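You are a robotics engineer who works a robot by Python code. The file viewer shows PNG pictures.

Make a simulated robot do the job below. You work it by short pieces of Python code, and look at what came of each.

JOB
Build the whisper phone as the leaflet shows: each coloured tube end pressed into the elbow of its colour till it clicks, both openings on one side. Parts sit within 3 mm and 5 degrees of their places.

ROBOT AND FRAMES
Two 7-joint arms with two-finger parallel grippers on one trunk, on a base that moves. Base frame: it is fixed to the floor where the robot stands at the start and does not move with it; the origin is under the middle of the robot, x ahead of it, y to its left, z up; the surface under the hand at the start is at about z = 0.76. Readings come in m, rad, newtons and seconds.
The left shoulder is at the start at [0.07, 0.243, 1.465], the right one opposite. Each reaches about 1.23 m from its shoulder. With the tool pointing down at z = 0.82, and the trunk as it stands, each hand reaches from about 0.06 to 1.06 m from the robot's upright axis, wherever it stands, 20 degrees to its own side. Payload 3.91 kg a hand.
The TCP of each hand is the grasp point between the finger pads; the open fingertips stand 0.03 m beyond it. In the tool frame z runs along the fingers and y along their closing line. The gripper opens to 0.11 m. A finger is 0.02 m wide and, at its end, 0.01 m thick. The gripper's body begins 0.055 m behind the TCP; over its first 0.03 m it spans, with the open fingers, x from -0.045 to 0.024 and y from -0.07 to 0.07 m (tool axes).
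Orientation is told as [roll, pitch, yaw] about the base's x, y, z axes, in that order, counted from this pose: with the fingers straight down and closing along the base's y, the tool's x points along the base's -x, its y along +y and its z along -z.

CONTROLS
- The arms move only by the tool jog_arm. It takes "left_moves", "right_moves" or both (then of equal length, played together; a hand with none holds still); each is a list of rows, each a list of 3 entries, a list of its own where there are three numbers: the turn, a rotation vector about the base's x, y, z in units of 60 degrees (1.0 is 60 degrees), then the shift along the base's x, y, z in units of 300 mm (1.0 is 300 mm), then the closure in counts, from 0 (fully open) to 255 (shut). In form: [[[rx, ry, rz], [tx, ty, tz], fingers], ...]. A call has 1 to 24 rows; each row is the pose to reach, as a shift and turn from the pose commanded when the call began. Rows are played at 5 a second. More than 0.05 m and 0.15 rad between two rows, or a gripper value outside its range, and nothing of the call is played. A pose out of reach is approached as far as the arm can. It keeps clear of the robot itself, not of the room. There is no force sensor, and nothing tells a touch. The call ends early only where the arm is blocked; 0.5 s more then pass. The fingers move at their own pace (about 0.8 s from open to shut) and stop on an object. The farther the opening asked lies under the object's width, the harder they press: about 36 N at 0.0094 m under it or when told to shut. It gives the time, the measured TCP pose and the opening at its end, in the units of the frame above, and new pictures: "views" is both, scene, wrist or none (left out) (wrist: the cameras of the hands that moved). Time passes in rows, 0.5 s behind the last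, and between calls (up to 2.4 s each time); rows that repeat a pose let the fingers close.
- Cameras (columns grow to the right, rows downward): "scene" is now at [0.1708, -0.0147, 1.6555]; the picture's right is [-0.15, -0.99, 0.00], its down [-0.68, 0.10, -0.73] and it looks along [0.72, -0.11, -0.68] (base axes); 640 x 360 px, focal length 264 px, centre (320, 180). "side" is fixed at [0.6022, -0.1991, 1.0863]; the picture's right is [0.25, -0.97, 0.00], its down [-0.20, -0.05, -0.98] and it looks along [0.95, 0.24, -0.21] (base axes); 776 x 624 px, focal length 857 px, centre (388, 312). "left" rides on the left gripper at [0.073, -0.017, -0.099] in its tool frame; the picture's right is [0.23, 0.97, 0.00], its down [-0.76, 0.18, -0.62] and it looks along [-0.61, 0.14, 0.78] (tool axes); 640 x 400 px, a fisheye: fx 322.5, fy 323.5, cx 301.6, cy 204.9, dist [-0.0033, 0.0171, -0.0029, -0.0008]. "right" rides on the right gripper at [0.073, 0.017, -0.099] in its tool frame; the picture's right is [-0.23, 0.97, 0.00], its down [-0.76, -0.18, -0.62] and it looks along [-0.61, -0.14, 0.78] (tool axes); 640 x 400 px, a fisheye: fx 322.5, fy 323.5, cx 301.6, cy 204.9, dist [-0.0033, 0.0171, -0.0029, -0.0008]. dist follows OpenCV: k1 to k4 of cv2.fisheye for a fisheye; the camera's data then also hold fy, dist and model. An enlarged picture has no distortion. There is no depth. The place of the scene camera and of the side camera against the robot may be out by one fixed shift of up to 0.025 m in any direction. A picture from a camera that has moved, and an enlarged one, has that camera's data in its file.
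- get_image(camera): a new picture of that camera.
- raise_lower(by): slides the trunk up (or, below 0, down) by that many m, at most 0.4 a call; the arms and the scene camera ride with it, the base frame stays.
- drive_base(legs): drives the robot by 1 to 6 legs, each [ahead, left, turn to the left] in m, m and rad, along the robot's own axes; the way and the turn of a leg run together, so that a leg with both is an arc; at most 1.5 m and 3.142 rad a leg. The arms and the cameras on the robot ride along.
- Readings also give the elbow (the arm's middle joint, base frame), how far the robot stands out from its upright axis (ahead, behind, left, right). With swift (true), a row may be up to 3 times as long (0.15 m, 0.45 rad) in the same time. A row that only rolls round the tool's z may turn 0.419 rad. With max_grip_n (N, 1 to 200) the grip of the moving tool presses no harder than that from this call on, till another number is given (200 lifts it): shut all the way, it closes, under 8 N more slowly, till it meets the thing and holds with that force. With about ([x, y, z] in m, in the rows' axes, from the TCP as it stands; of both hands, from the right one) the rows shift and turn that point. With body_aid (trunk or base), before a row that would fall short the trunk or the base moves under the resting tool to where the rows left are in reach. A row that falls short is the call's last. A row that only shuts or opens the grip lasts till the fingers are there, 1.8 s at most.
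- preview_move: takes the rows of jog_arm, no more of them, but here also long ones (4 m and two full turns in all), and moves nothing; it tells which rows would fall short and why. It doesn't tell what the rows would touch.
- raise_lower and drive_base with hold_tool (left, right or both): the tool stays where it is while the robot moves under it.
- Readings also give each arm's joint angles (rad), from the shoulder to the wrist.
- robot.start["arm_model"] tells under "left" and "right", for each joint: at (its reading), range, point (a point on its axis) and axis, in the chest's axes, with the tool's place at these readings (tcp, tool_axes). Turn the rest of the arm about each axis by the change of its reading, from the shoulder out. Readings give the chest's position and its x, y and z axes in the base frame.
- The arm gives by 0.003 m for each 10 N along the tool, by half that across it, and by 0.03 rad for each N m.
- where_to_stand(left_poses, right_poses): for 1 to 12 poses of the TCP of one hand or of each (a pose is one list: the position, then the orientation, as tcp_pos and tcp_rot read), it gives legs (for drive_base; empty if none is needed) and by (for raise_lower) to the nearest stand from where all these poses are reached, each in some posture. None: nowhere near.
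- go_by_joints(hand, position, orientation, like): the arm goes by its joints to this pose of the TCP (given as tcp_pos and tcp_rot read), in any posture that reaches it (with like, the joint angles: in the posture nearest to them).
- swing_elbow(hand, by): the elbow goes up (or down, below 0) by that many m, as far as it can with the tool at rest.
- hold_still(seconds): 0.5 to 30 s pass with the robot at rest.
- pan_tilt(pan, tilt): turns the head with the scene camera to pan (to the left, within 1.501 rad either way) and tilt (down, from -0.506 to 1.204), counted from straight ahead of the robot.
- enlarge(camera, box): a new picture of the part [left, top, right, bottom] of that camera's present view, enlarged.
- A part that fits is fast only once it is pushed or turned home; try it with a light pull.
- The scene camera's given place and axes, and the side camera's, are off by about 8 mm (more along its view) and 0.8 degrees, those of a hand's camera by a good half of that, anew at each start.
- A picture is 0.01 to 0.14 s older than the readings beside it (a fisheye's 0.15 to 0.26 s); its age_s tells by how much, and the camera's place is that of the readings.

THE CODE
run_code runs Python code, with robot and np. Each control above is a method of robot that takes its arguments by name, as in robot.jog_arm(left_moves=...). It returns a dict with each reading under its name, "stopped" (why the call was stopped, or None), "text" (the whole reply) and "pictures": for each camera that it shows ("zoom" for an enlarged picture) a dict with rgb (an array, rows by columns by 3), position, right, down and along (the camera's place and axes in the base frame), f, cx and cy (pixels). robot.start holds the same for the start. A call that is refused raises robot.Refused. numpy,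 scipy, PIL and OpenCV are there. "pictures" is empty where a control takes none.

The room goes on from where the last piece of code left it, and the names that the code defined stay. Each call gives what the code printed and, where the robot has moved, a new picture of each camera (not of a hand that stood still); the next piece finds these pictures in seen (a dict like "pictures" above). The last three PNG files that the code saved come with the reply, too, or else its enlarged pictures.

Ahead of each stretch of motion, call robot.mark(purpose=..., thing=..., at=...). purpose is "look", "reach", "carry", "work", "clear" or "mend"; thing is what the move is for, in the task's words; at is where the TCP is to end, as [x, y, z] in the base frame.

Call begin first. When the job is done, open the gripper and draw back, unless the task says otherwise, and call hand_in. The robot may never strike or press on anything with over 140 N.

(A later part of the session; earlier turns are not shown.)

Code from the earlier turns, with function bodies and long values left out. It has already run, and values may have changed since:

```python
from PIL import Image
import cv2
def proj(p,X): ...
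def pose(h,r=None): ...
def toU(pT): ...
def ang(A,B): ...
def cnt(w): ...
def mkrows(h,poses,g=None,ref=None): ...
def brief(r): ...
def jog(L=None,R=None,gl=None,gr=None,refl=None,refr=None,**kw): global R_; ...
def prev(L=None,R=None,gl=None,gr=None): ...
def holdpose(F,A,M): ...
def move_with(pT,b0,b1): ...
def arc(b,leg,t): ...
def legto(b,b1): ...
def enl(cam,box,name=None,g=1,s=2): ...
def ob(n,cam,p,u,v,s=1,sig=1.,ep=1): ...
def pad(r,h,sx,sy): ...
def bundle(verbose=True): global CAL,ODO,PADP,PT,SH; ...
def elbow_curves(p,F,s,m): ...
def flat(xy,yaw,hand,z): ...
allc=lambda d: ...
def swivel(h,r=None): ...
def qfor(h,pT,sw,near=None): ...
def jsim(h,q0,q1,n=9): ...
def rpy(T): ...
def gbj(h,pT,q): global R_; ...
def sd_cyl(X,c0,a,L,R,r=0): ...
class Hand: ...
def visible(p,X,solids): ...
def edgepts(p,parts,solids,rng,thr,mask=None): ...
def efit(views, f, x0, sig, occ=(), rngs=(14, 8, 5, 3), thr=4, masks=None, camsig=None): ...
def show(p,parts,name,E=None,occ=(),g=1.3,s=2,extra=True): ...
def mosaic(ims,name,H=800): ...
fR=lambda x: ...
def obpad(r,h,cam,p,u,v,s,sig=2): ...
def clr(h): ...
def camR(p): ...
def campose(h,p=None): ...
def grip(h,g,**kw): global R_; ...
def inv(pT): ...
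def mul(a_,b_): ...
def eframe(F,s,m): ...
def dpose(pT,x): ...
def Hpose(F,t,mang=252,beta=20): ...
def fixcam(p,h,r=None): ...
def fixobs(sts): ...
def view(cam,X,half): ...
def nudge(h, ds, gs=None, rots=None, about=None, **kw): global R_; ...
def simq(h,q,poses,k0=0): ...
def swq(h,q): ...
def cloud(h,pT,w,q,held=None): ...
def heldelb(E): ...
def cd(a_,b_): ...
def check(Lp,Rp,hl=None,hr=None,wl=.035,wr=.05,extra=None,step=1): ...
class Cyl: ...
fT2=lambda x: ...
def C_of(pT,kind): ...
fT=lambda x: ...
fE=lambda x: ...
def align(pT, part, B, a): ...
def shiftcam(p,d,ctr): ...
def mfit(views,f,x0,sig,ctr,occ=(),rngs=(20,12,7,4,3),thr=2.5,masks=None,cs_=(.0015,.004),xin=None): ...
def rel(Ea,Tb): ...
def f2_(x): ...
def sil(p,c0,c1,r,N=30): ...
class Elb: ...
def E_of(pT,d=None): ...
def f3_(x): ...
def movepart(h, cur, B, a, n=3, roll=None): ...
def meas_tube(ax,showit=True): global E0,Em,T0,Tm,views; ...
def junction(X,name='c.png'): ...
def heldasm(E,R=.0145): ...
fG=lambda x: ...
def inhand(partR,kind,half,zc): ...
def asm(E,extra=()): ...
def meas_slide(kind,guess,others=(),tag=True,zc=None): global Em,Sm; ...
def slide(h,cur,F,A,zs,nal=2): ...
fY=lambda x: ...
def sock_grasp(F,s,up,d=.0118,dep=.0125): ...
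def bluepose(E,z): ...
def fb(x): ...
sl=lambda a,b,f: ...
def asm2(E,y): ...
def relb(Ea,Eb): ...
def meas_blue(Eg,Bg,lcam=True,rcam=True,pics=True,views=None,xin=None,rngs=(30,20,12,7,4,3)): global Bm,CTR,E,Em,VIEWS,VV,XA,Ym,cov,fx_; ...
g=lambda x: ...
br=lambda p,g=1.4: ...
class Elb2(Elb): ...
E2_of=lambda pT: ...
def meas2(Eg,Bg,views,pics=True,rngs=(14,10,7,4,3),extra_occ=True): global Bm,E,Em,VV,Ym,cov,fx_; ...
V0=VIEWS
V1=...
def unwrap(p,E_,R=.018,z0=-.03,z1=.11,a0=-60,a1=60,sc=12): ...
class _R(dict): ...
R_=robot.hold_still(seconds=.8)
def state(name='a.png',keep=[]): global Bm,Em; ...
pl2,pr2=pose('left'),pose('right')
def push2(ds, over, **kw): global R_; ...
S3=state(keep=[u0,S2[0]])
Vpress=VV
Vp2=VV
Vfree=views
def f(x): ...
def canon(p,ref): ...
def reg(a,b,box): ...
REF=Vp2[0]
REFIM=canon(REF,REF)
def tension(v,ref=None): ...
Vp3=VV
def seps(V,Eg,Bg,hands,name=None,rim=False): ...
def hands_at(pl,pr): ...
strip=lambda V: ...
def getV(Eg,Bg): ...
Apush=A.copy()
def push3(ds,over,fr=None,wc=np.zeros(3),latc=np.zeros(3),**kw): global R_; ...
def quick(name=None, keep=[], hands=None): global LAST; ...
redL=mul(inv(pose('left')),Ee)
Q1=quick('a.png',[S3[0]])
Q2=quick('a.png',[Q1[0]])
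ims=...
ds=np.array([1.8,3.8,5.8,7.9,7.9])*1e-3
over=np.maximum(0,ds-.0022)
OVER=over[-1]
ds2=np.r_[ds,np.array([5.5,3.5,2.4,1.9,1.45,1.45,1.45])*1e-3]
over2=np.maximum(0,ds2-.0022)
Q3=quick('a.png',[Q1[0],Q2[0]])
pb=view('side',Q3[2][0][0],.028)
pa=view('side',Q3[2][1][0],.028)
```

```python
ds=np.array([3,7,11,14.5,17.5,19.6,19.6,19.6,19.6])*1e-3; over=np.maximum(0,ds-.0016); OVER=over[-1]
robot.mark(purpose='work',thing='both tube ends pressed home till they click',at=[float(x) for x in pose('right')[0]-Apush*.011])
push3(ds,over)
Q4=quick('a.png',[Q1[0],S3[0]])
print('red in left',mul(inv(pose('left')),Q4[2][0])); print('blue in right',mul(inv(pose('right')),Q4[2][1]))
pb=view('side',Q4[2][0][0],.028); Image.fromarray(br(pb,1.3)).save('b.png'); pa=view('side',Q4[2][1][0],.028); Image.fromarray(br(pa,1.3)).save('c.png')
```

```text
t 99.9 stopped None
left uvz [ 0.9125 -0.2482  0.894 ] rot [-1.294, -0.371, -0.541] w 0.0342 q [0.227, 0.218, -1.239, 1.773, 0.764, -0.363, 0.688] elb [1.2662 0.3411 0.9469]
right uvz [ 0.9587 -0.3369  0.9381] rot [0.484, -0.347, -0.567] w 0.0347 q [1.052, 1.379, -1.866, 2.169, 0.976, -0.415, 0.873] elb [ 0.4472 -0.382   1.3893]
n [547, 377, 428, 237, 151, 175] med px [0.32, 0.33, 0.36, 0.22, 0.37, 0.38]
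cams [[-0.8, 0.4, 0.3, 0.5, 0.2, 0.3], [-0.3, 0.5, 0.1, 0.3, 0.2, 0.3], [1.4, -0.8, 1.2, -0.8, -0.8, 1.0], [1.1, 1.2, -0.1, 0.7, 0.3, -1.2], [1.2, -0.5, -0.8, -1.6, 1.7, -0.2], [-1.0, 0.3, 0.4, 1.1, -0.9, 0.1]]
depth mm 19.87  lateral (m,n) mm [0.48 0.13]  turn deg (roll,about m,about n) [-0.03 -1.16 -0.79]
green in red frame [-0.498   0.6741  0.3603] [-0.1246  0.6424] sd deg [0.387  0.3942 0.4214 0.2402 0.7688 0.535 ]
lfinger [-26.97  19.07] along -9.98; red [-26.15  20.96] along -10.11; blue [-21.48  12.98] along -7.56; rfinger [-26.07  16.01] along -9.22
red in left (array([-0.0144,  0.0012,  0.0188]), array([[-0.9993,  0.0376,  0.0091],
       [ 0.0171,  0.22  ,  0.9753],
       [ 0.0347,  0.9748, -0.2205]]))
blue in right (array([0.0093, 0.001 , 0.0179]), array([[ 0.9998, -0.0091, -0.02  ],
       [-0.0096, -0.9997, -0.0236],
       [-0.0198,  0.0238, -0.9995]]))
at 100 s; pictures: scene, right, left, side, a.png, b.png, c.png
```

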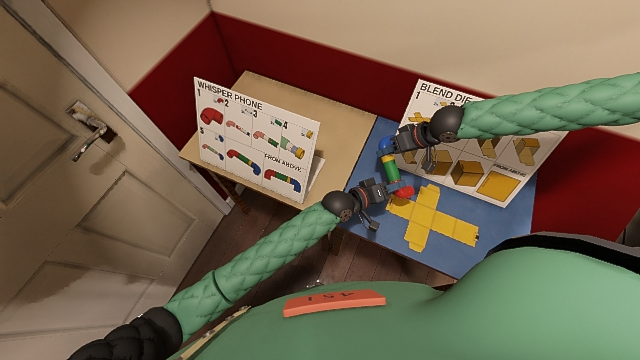

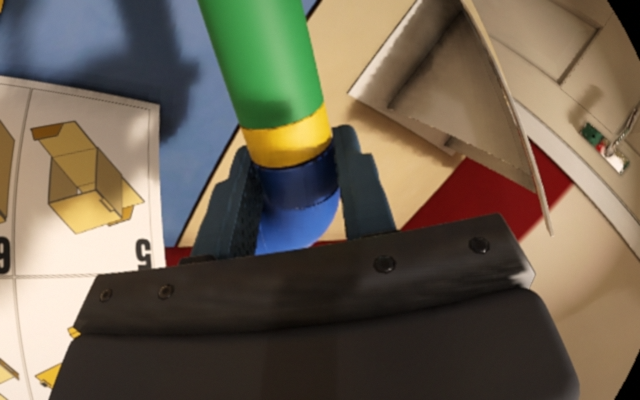

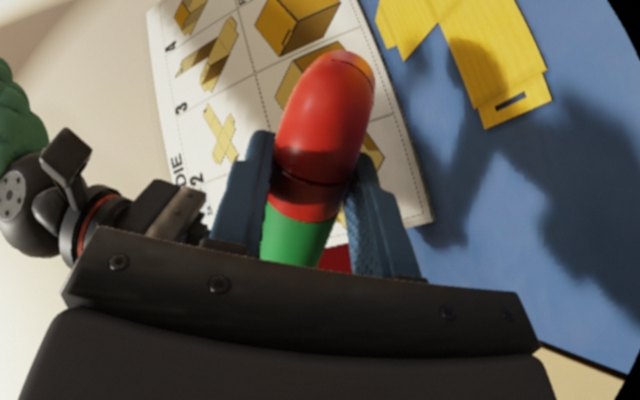

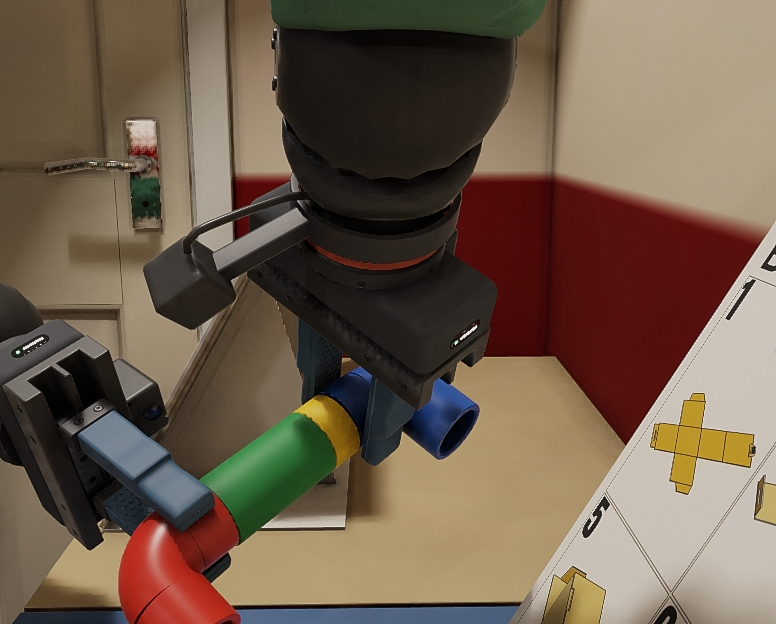

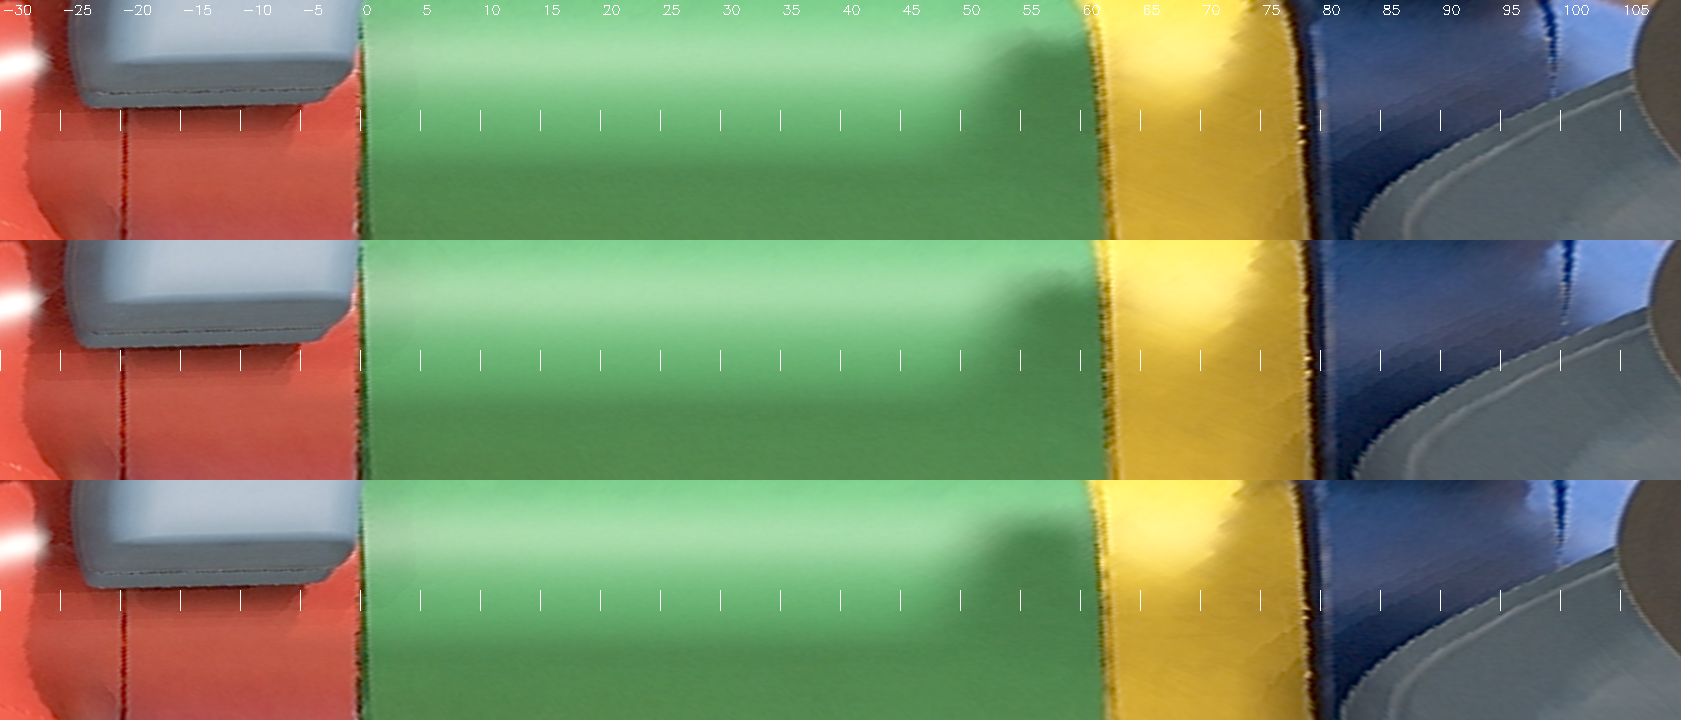

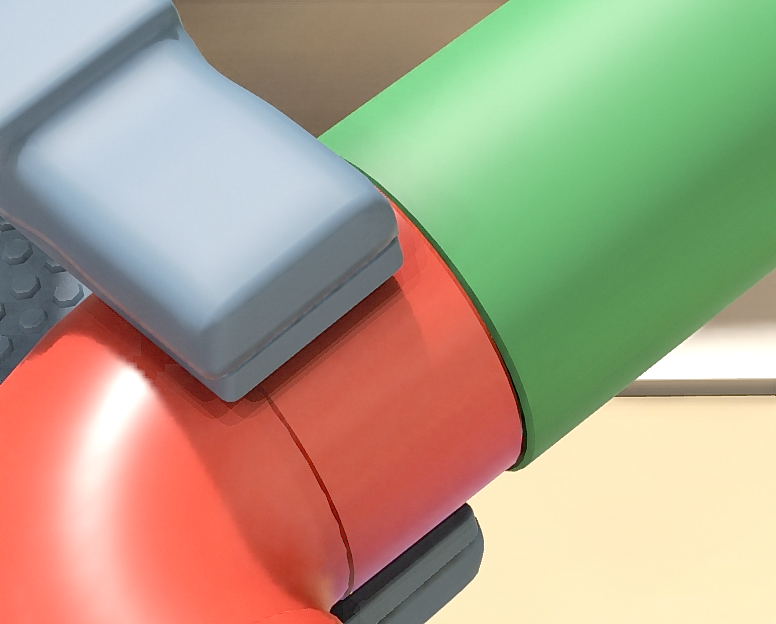

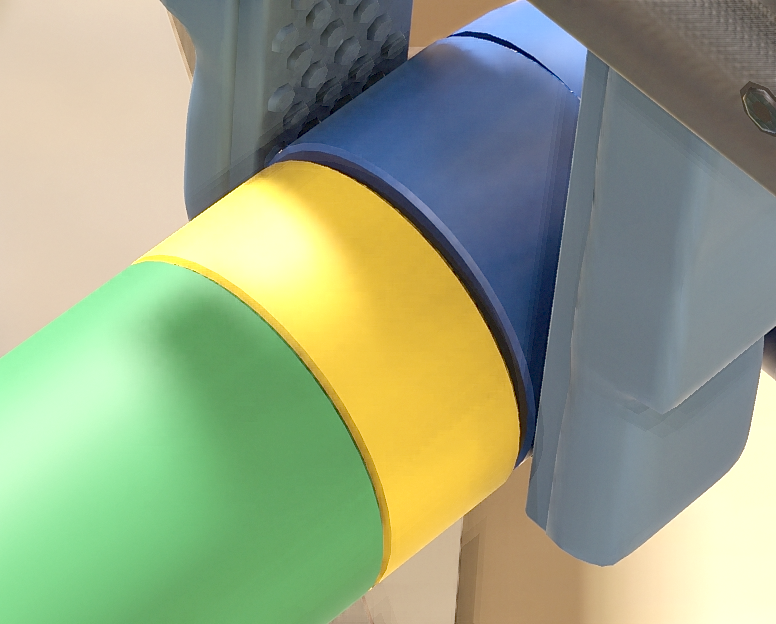

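```python
ds=-np.array([4,8,11.5,14,15.2,15.2,15.2])*1e-3; over=ds*OVER/.0152
robot.mark(purpose='work',thing='ease off the press',at=[float(x) for x in pose('right')[0]+Apush*.008])
push3(ds,over)
Q5=quick('a.png',[Q1[0],Q4[0]])
pb=view('side',Q5[2][0][0],.028); Image.fromarray(br(pb,1.3)).save('b.png'); pa=view('side',Q5[2][1][0],.028); Image.fromarray(br(pa,1.3)).save('c.png')
```

```text
t 101.4 stopped None
left uvz [ 0.9171 -0.2532  0.8962] rot [-1.284, -0.368, -0.554] w 0.0342 q [0.246, 0.22, -1.243, 1.772, 0.782, -0.375, 0.689] elb [1.2734 0.3339 0.9506]
right uvz [ 0.9623 -0.3408  0.9383] rot [0.481, -0.349, -0.572] w 0.0347 q [1.054, 1.372, -1.857, 2.162, 0.983, -0.421, 0.874] elb [ 0.4498 -0.3807  1.3883]
n [517, 388, 377, 229, 152, 194] med px [0.32, 0.38, 0.3, 0.28, 0.38, 0.38]
cams [[-1.4, 0.6, 0.0, 0.3, 0.0, 0.3], [-0.9, 0.7, -0.1, 0.4, 0.1, 0.7], [0.3, -1.2, 0.6, -0.8, -0.8, 0.8], [1.5, 0.6, 1.1, 1.0, 0.5, -1.6], [0.8, -0.2, -1.0, -1.5, 1.4, -0.4], [-1.4, 0.6, 0.0, 1.0, -0.7, 0.3]]
depth mm 19.99  lateral (m,n) mm [-0.35  1.3 ]  turn deg (roll,about m,about n) [-0.46 -1.7  -1.32]
green in red frame [-0.6093  0.3848  0.7566] [-0.396   1.0698] sd deg [0.3553 0.3828 0.3921 0.2384 0.7783 0.5504]
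lfinger [-6.38  5.2 ] along -2.48; red [-7.14  6.13] along -2.83; blue [-7.54  3.95] along -2.55; rfinger [-11.79   7.18] along -4.16
at 101 s; pictures: scene, right, left, side, a.png, b.png, c.png
```

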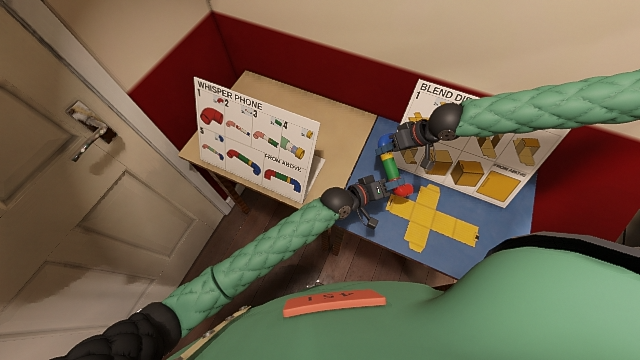

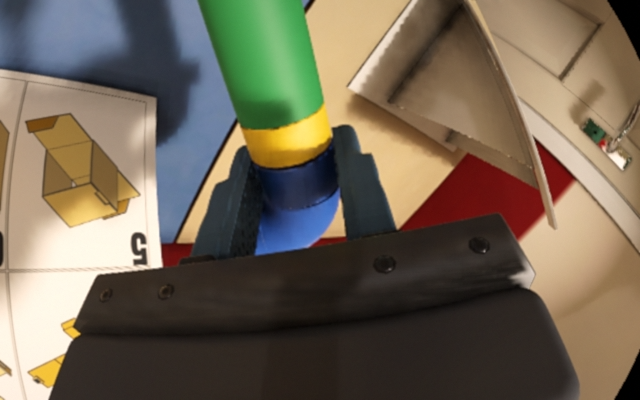

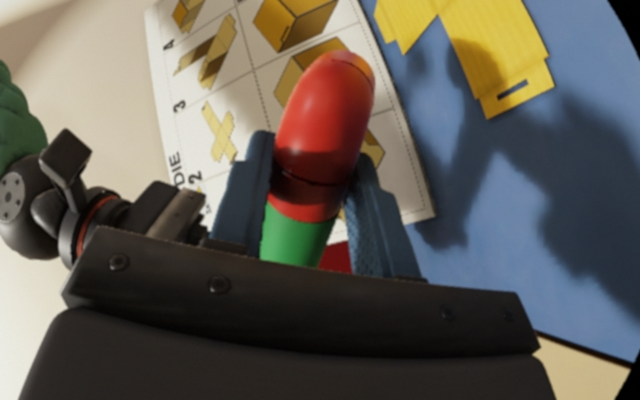

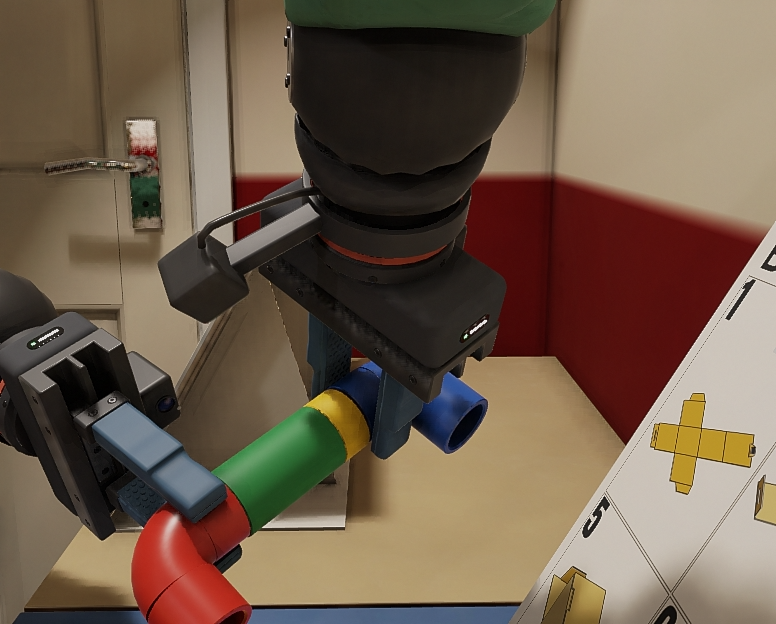

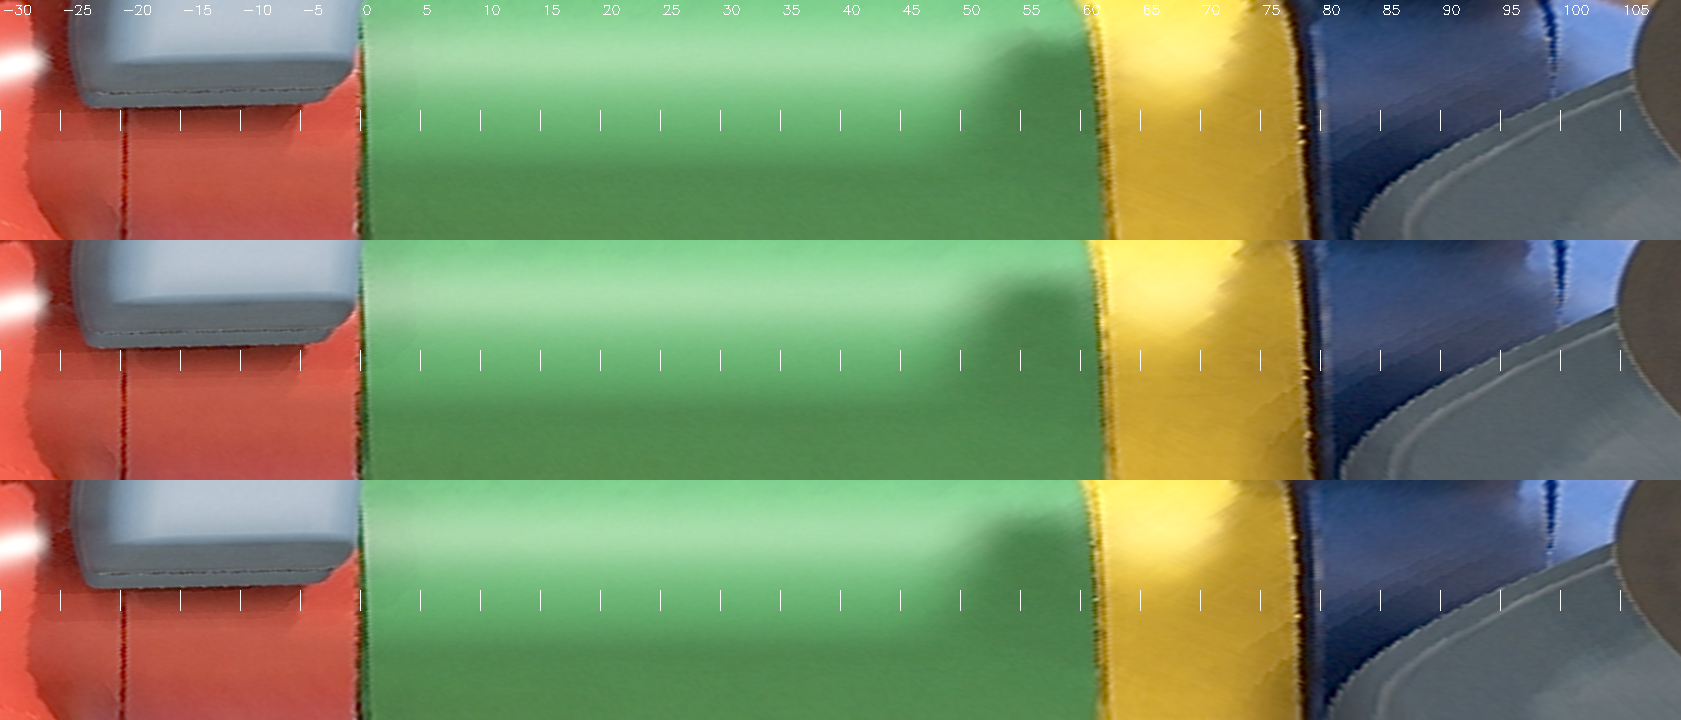

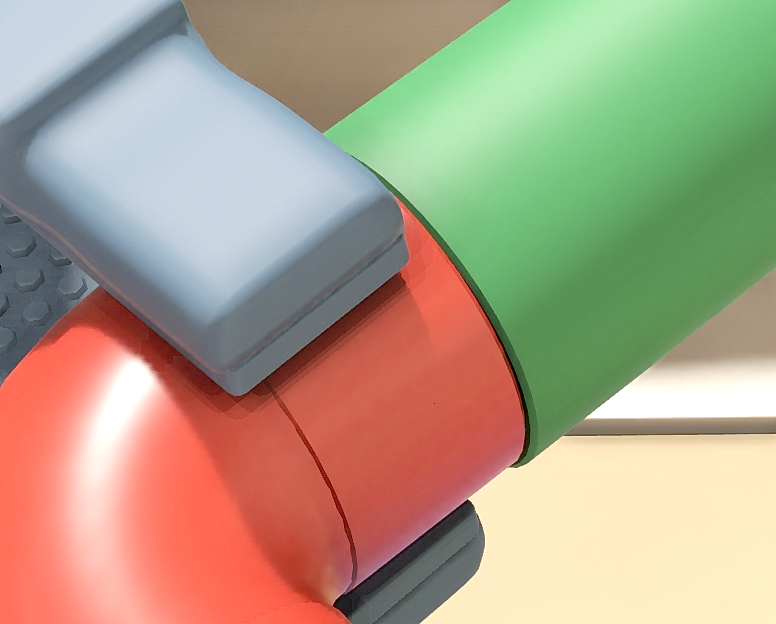

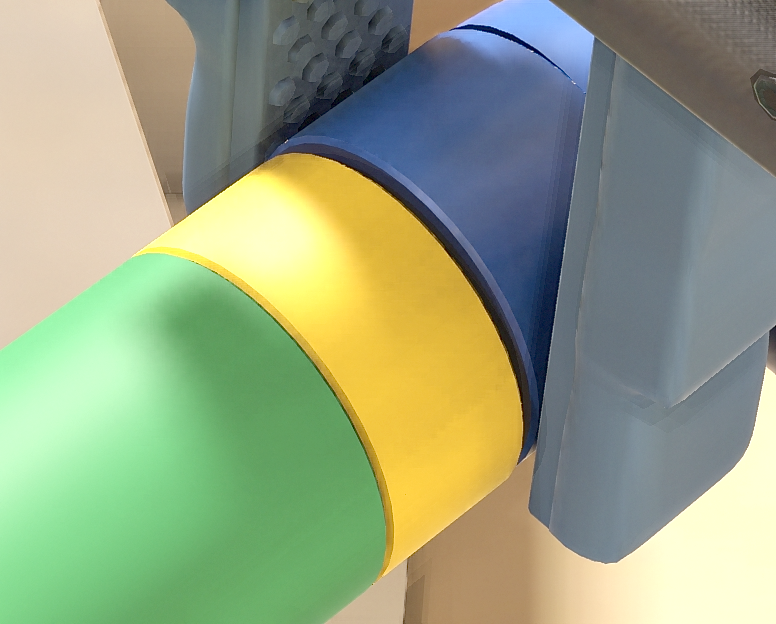

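```python
Ee,Bb=Q5[2][0],Q5[2][1]; A=Apush; ctrS=Ee[0]+A*.045+Ee[1][:,1]*.012
S0=view('side',ctrS,.115); I0=S0['rgb']
def pxa(X): return np.diff(proj(S0,np.array([X,X+A*.001])),axis=0)[0]
def bx(X,w,h): q=proj(S0,np.array([X]))[0]; return (int(q[0]-w),int(q[1]-h),int(q[0]+w),int(q[1]+h))
PT={'lfinger':(pose('left')[0]-Ee[1][:,2]*.025,55,45),'red':(Ee[0]-A*.042+Ee[1][:,1]*.02,60,40),'green':(Ee[0]+A*.031,95,75),'blue':(Bb[0]+A*.042+Bb[1][:,1]*.04,45,45),'rfinger':(pose('right')[0]+Bb[1][:,1]*.022,28,45)}
def probe():
    v=view('side',ctrS,.115); im=canon(v,S0); out={}
    for k,(X,w,h) in PT.items():
        d=np.array(reg(I0,im,bx(X,w,h))); a_=pxa(X); out[k]=round(float(d[:2]@a_/(a_@a_)),2)
    out['ext']=round(out['blue']-out['red'],2); return out,im
im=I0.copy()
for k,(X,w,h) in PT.items(): b=bx(X,w,h); cv2.rectangle(im,b[:2],b[2:],(0,255,255),1)
Image.fromarray(im).save('a.png'); print(probe()[0])
LOG=[]; tot=0
robot.mark(purpose='work',thing='light pull on the blue elbow',at=[float(x) for x in pose('right')[0]+Apush*.003])
for st in [2.4,.8,.8,.8,.8,.8]:
    R_=robot.jog_arm(right_moves=[[[0,0,0],(A*st*1e-3/.3).tolist(),255]]*3); tot+=st
    o,im=probe(); LOG.append((tot,o)); print(round(tot,1),o,R_['clock'],R_['chest position'])
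    if o['ext']>.45 or o['lfinger']>2.9: break
Image.fromarray(im).save('b.png')
```

```text
{'lfinger': -0.0, 'red': -0.0, 'green': -0.0, 'blue': -0.01, 'rfinger': -0.01, 'ext': -0.01}
2.4 {'lfinger': 0.8, 'red': 1.05, 'green': 1.5, 'blue': 2.19, 'rfinger': 2.39, 'ext': 1.14} 102.1 [0.7979, 0.4704, 1.4653]
at 102 s; pictures: scene, side, a.png, b.png
```

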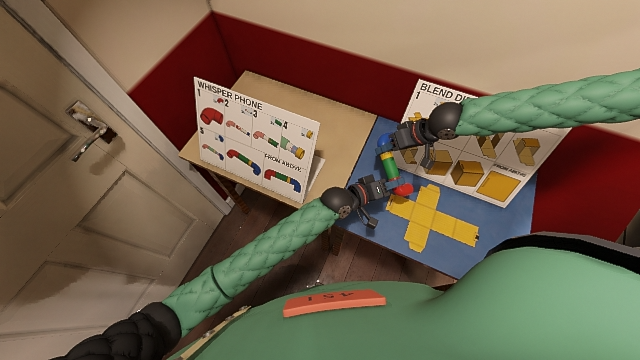

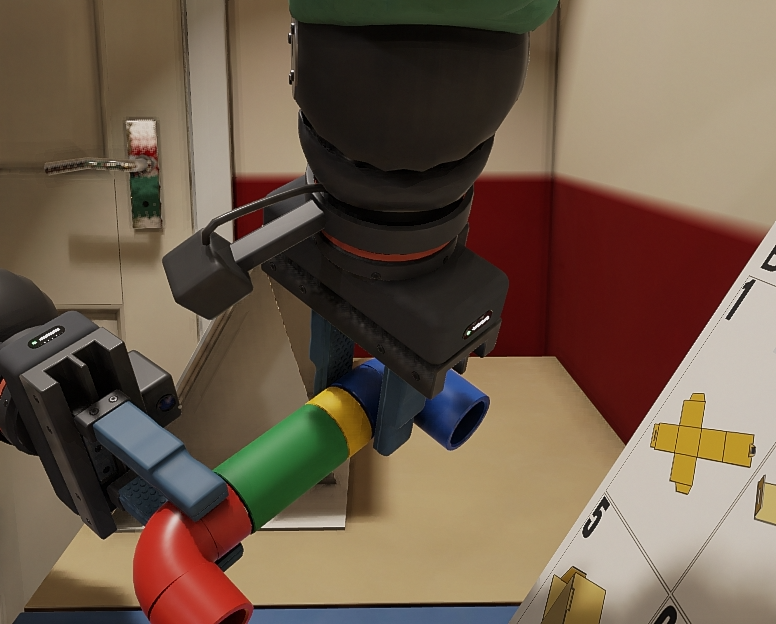

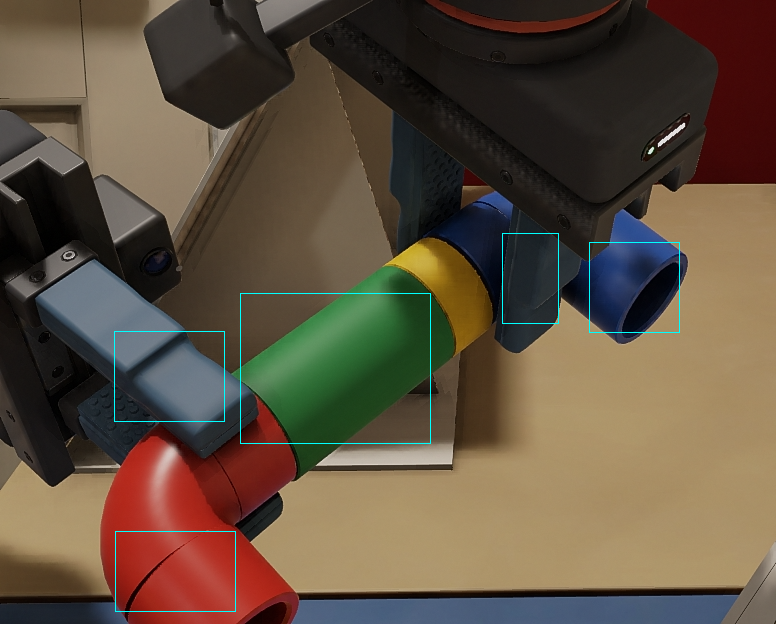

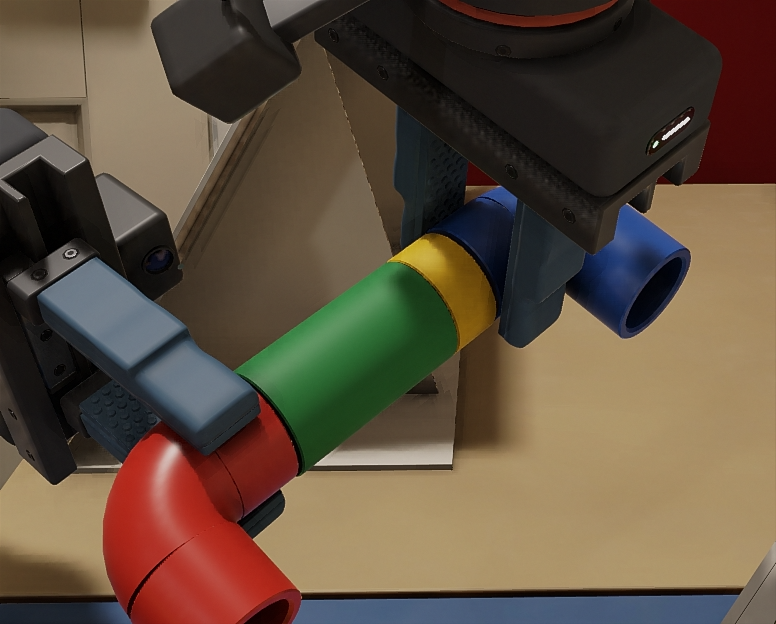

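```python
def gaps(tag):
    Eg=mul(pose('left'),redL); a_=view('side',Ee[0]+A*.001,.024); b_=view('side',Ee[0]+A*.074,.03); return np.hstack([br(a_,1.3)[100:550,250:650],br(b_,1.3)[100:550,100:650]])
GI=[gaps(0)]
for st in [.7,.7,.7]:
    R_=robot.jog_arm(right_moves=[[[0,0,0],(A*st*1e-3/.3).tolist(),255]]*3); tot+=st
    o,im=probe(); LOG.append((tot,o)); print(round(tot,1),o,R_['clock'],R_['chest position'],R_['left_tcp_pos'],R_['right_tcp_pos']); GI.append(gaps(0))
    if o['lfinger']>3: break
Image.fromarray(np.vstack([np.hstack(GI[:2]),np.hstack((GI+GI[-1:]*2)[2:4])])).save('a.png')
```

```text
3.1 {'lfinger': 1.16, 'red': 1.14, 'green': 1.42, 'blue': 2.94, 'rfinger': 3.28, 'ext': 1.8} 102.8 [0.7978, 0.4704, 1.4653] [0.9516, -0.0206, 0.8971] [1.0184, -0.0967, 0.9403]
3.8 {'lfinger': 0.82, 'red': 1.1, 'green': 1.35, 'blue': 3.04, 'rfinger': 2.88, 'ext': 1.94} 103.8 [0.7977, 0.4705, 1.4653] [0.9517, -0.0201, 0.8969] [1.0204, -0.0958, 0.9401]
4.5 {'lfinger': 0.71, 'red': 0.73, 'green': 3.03, 'blue': 4.62, 'rfinger': 4.62, 'ext': 3.89} 104.6 [0.7978, 0.4705, 1.4653] [0.9514, -0.0201, 0.8971] [1.0209, -0.0971, 0.9405]
at 105 s; pictures: scene, side, a.png
```

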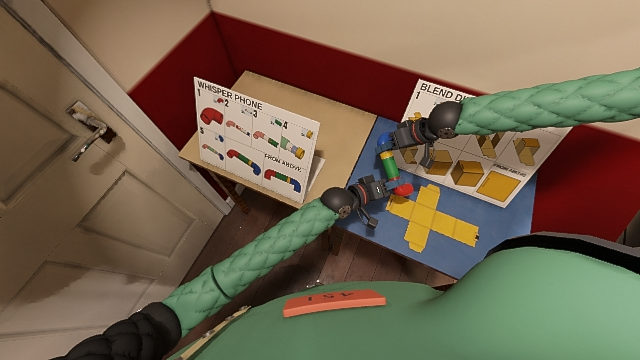

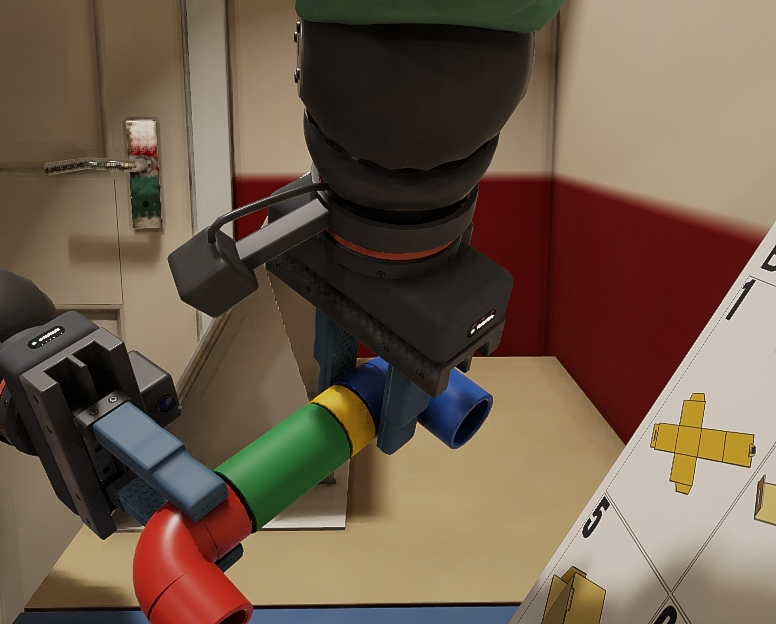

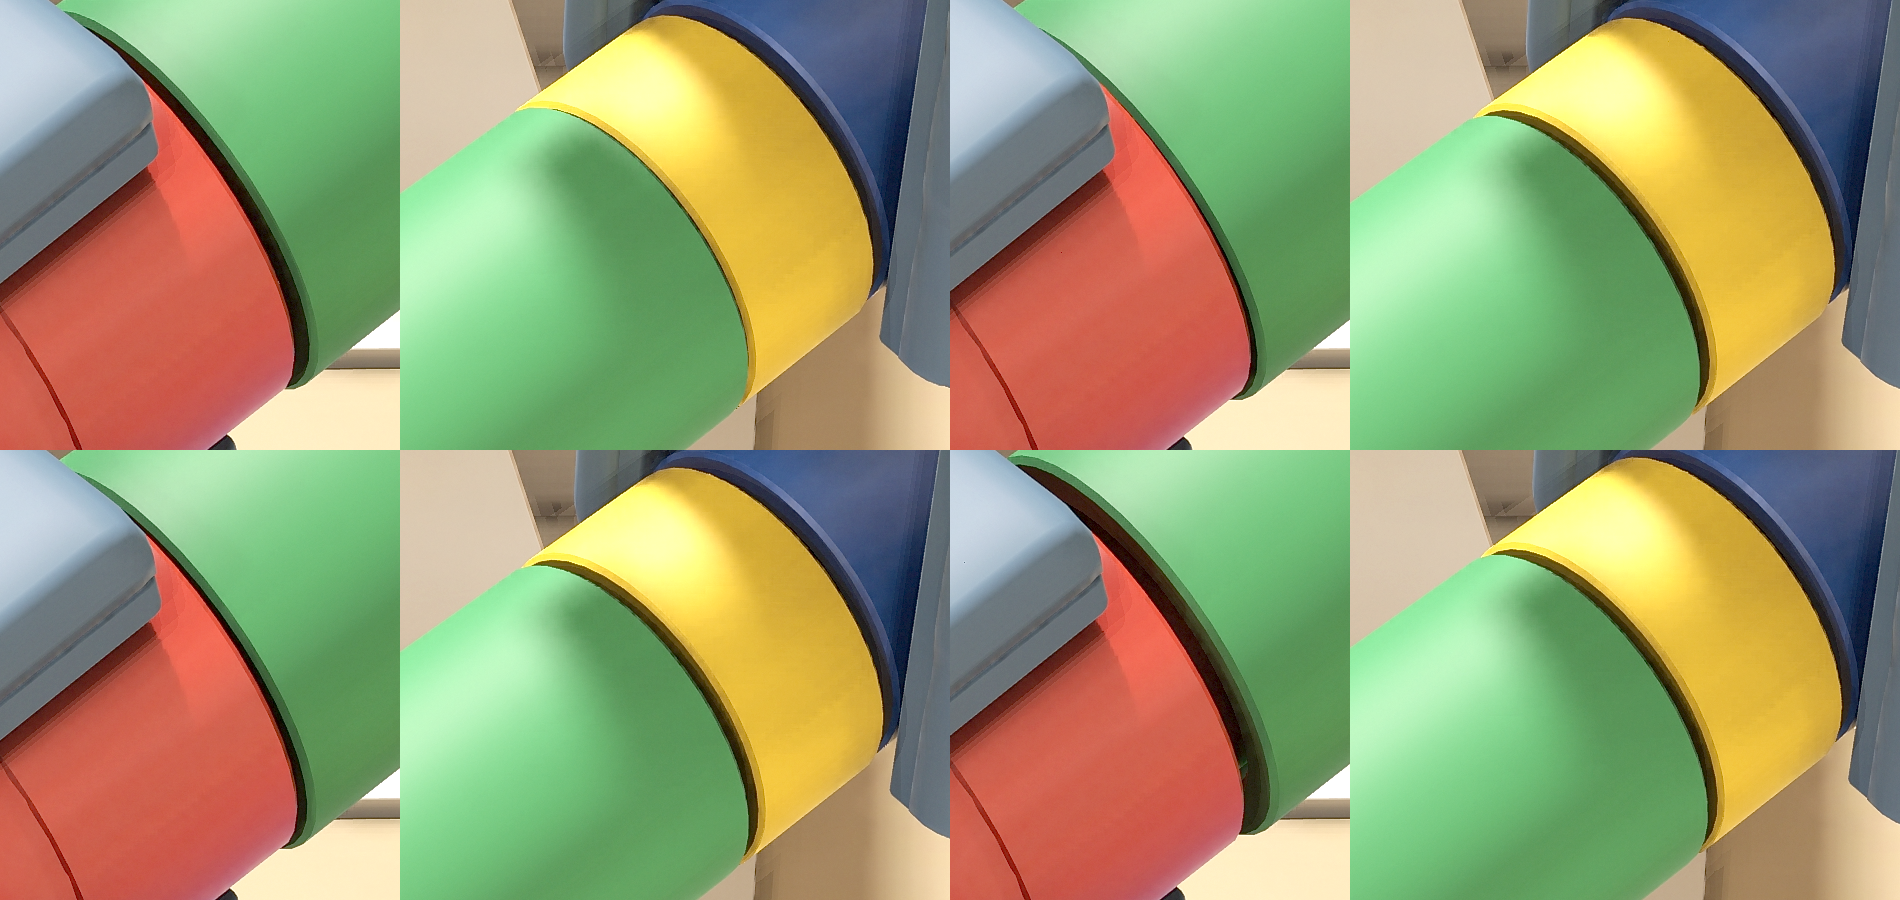

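```python
print(R_['left_width'],R_['right_width'])
robot.mark(purpose='mend',thing='tube drawn out of the red elbow to start the fit afresh',at=[float(x) for x in pose('right')[0]+Apush*.028])
r=nudge('right',[Apush*d for d in(.004,.010,.017,.023,.027,.028,.028)])
print(probe()[0])
v=view('side',Ee[0]+A*.05,.12); Image.fromarray(cv2.resize(br(v,1.2),None,fx=2,fy=2,interpolation=cv2.INTER_CUBIC)).save('a.png')
v=view('scene',Ee[0]+A*.05,.11); Image.fromarray(cv2.resize(br(v,1.2),None,fx=2,fy=2,interpolation=cv2.INTER_CUBIC)).save('b.png')
```

```text
0.0342 0.0347
moved mm [ 18.21   -18.5333   8.9   ] asked [ 17.9106 -19.4236   9.2702]
t 106.5 stopped None
left uvz [ 0.9178 -0.2533  0.8961] rot [-1.284, -0.371, -0.555] w 0.0342 q [0.244, 0.22, -1.239, 1.78, 0.777, -0.38, 0.693] elb [1.2727 0.3342 0.9473]
right uvz [ 0.9841 -0.3631  0.9494] rot [0.479, -0.355, -0.57] w 0.0347 q [1.145, 1.349, -1.899, 2.136, 1.068, -0.435, 0.826] elb [ 0.4631 -0.3941  1.3856]
{'lfinger': 0.69, 'red': 1.0, 'green': 0.47, 'blue': 31.29, 'rfinger': 29.19, 'ext': 30.29}
at 107 s; pictures: scene, right, side, a.png, b.png
```

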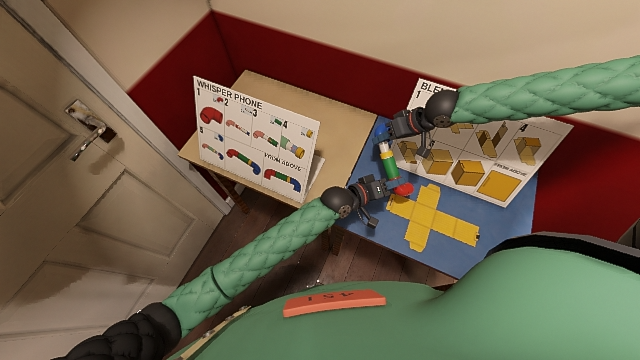

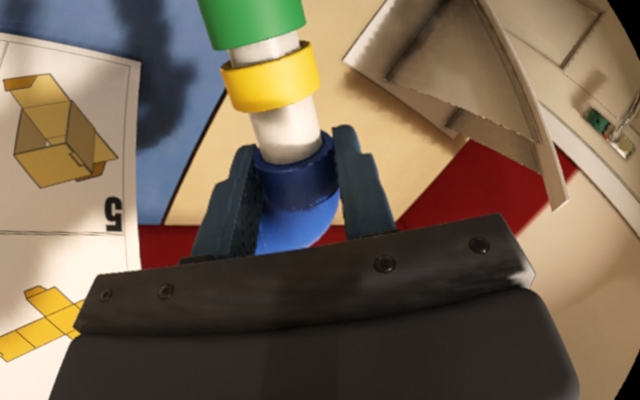

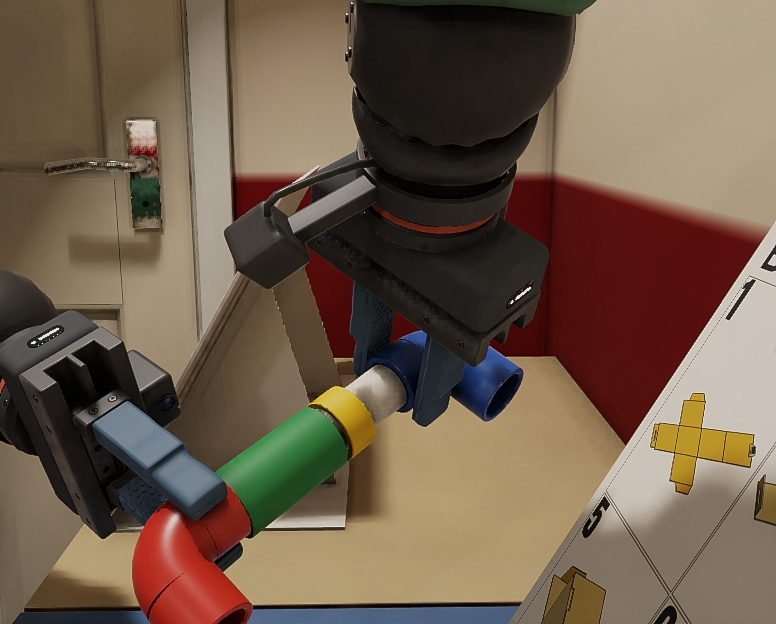

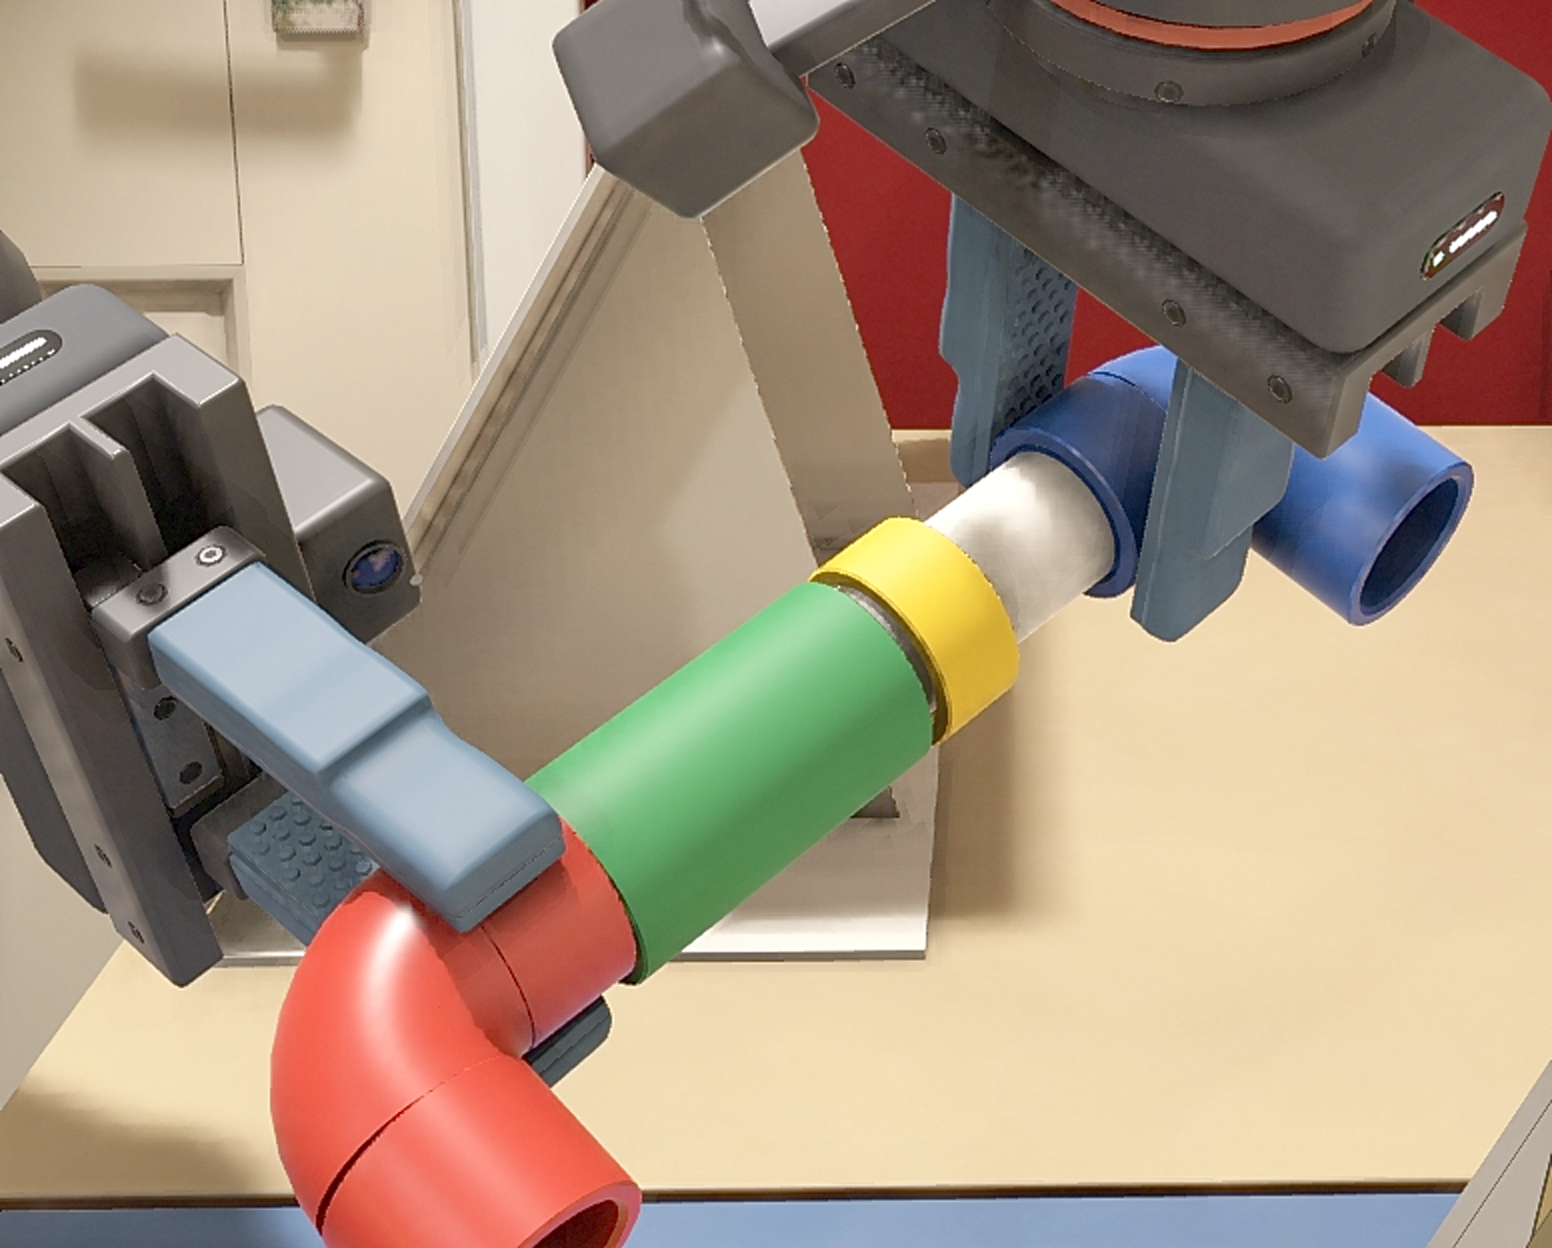

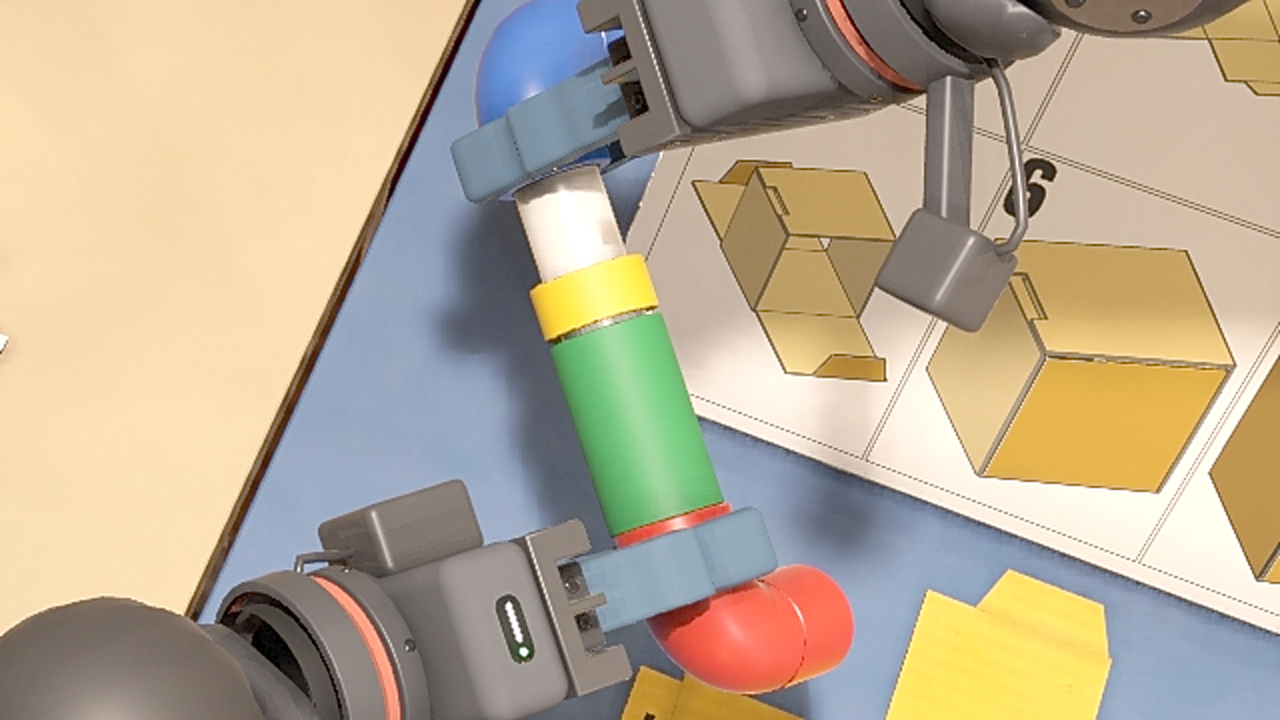

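```python
R_=robot.hold_still(seconds=.6)
redL=mul(inv(pl2),Q5[2][0]) if False else (np.array([-.0140,.0012,.0188]),Q5[2][0][1]); 
Eg=(Q5[2][0][0]+Apush*.0008,Q5[2][0][1]); A,M,N=Eg[1].T; Bg=eframe(Eg[0]+A*.1115,-A,M)
V=getV(Eg,Bg); V[3]=view('right',Bg[0]-A*.025,.065); hands=[Hand('left'),Hand('right')]; ctr=Eg[0]+A*.05
def f(x):
    Ee=dpose(Eg,x[:6]); Bb=dpose(Bg,x[6:12]); G=dpose((Eg[0]+N*.001,Eg[1]),x[12:18]); Y=dpose((Eg[0]+A*.063+N*.001,Eg[1]),x[18:24]); Tt=dpose(Bb,x[24:30])
    return [E2_of(Ee),Cyl(G[0],G[1][:,0],'green'),Cyl(Y[0],Y[1][:,0],'yellow'),E_of(Bb),Cyl(Tt[0]-Tt[1][:,0]*.0199,Tt[1][:,0],'tube')]
x,VV,E,cov,XA=mfit(V,f,np.zeros(30),[.002]*3+[.03]*3+[.003]*3+[.03]*3+[.002]*3+[.02]*3+[.002]*3+[.02]*3+[.0005]*3+[.03]*3,ctr,hands,cs_=(.002,.003),rngs=(24,14,10,7,4,3,3))
Ee=dpose(Eg,x[:6]); Bb=dpose(Bg,x[6:12]); Tt=dpose(Bb,x[24:30]); G=dpose((Eg[0]+N*.001,Eg[1]),x[12:18]); Y=dpose((Eg[0]+A*.063+N*.001,Eg[1]),x[18:24]); relb(Ee,Bb)
loc=lambda X:Ee[1].T@(X-Ee[0])*1e3
print('tube at blue rim',loc(Tt[0]),'tube tip',loc(Tt[0]+Tt[1][:,0]*.1006),'tube vs blue deg',np.degrees(Ee[1].T@x[27:30]),'sd',np.degrees(np.sqrt(np.diag(cov))[27:30]))
print('blue axis at tip',loc(Bb[0]+Bb[1][:,0]*.1006)); print('green ends',loc(G[0]),loc(G[0]+G[1][:,0]*.0628),'ring',loc(Y[0]+Y[1][:,0]*.0086))
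for i,nm in zip((0,2,3),'abc'): Image.fromarray(show(VV[i],f(x),None,E[i],hands,s=2)).save(nm+'.png')
print(probe()[0])
```

```text
n [677, 467, 514, 315, 152, 190] med px [0.33, 0.39, 0.25, 0.33, 0.45, 0.39]
cams [[-1.2, 0.4, 0.3, 0.4, 0.6, 0.4], [-1.7, 0.4, 0.3, -0.1, -1.6, -0.5], [0.6, -1.3, 1.2, -0.9, -0.3, 1.2], [2.3, 0.2, -0.3, 1.0, 0.5, -1.4], [0.7, -0.3, 0.5, -1.1, 1.3, 0.3], [-1.8, -0.0, 0.7, 1.1, -0.7, -0.8]]
depth mm -11.32  lateral (m,n) mm [0.23 2.98]  turn deg (roll,about m,about n) [-0.29 -0.01 -0.72]
tube at blue rim [111.8214   0.1583   3.0373] tube tip [11.2298  1.1562  2.2061] tube vs blue deg [-0.0058 -0.4605  0.1538] sd [1.3813 1.0273 0.7724]
blue axis at tip [11.7905  1.5005  2.9594]
green ends [-0.1676  1.3694  2.7142] [62.6316  1.185   2.9724] ring [70.572   0.8537  3.3181]
{'lfinger': 0.68, 'red': 1.01, 'green': 0.45, 'blue': 31.17, 'rfinger': 28.8, 'ext': 30.16}
at 108 s; pictures: scene, side, a.png, b.png, c.png
```

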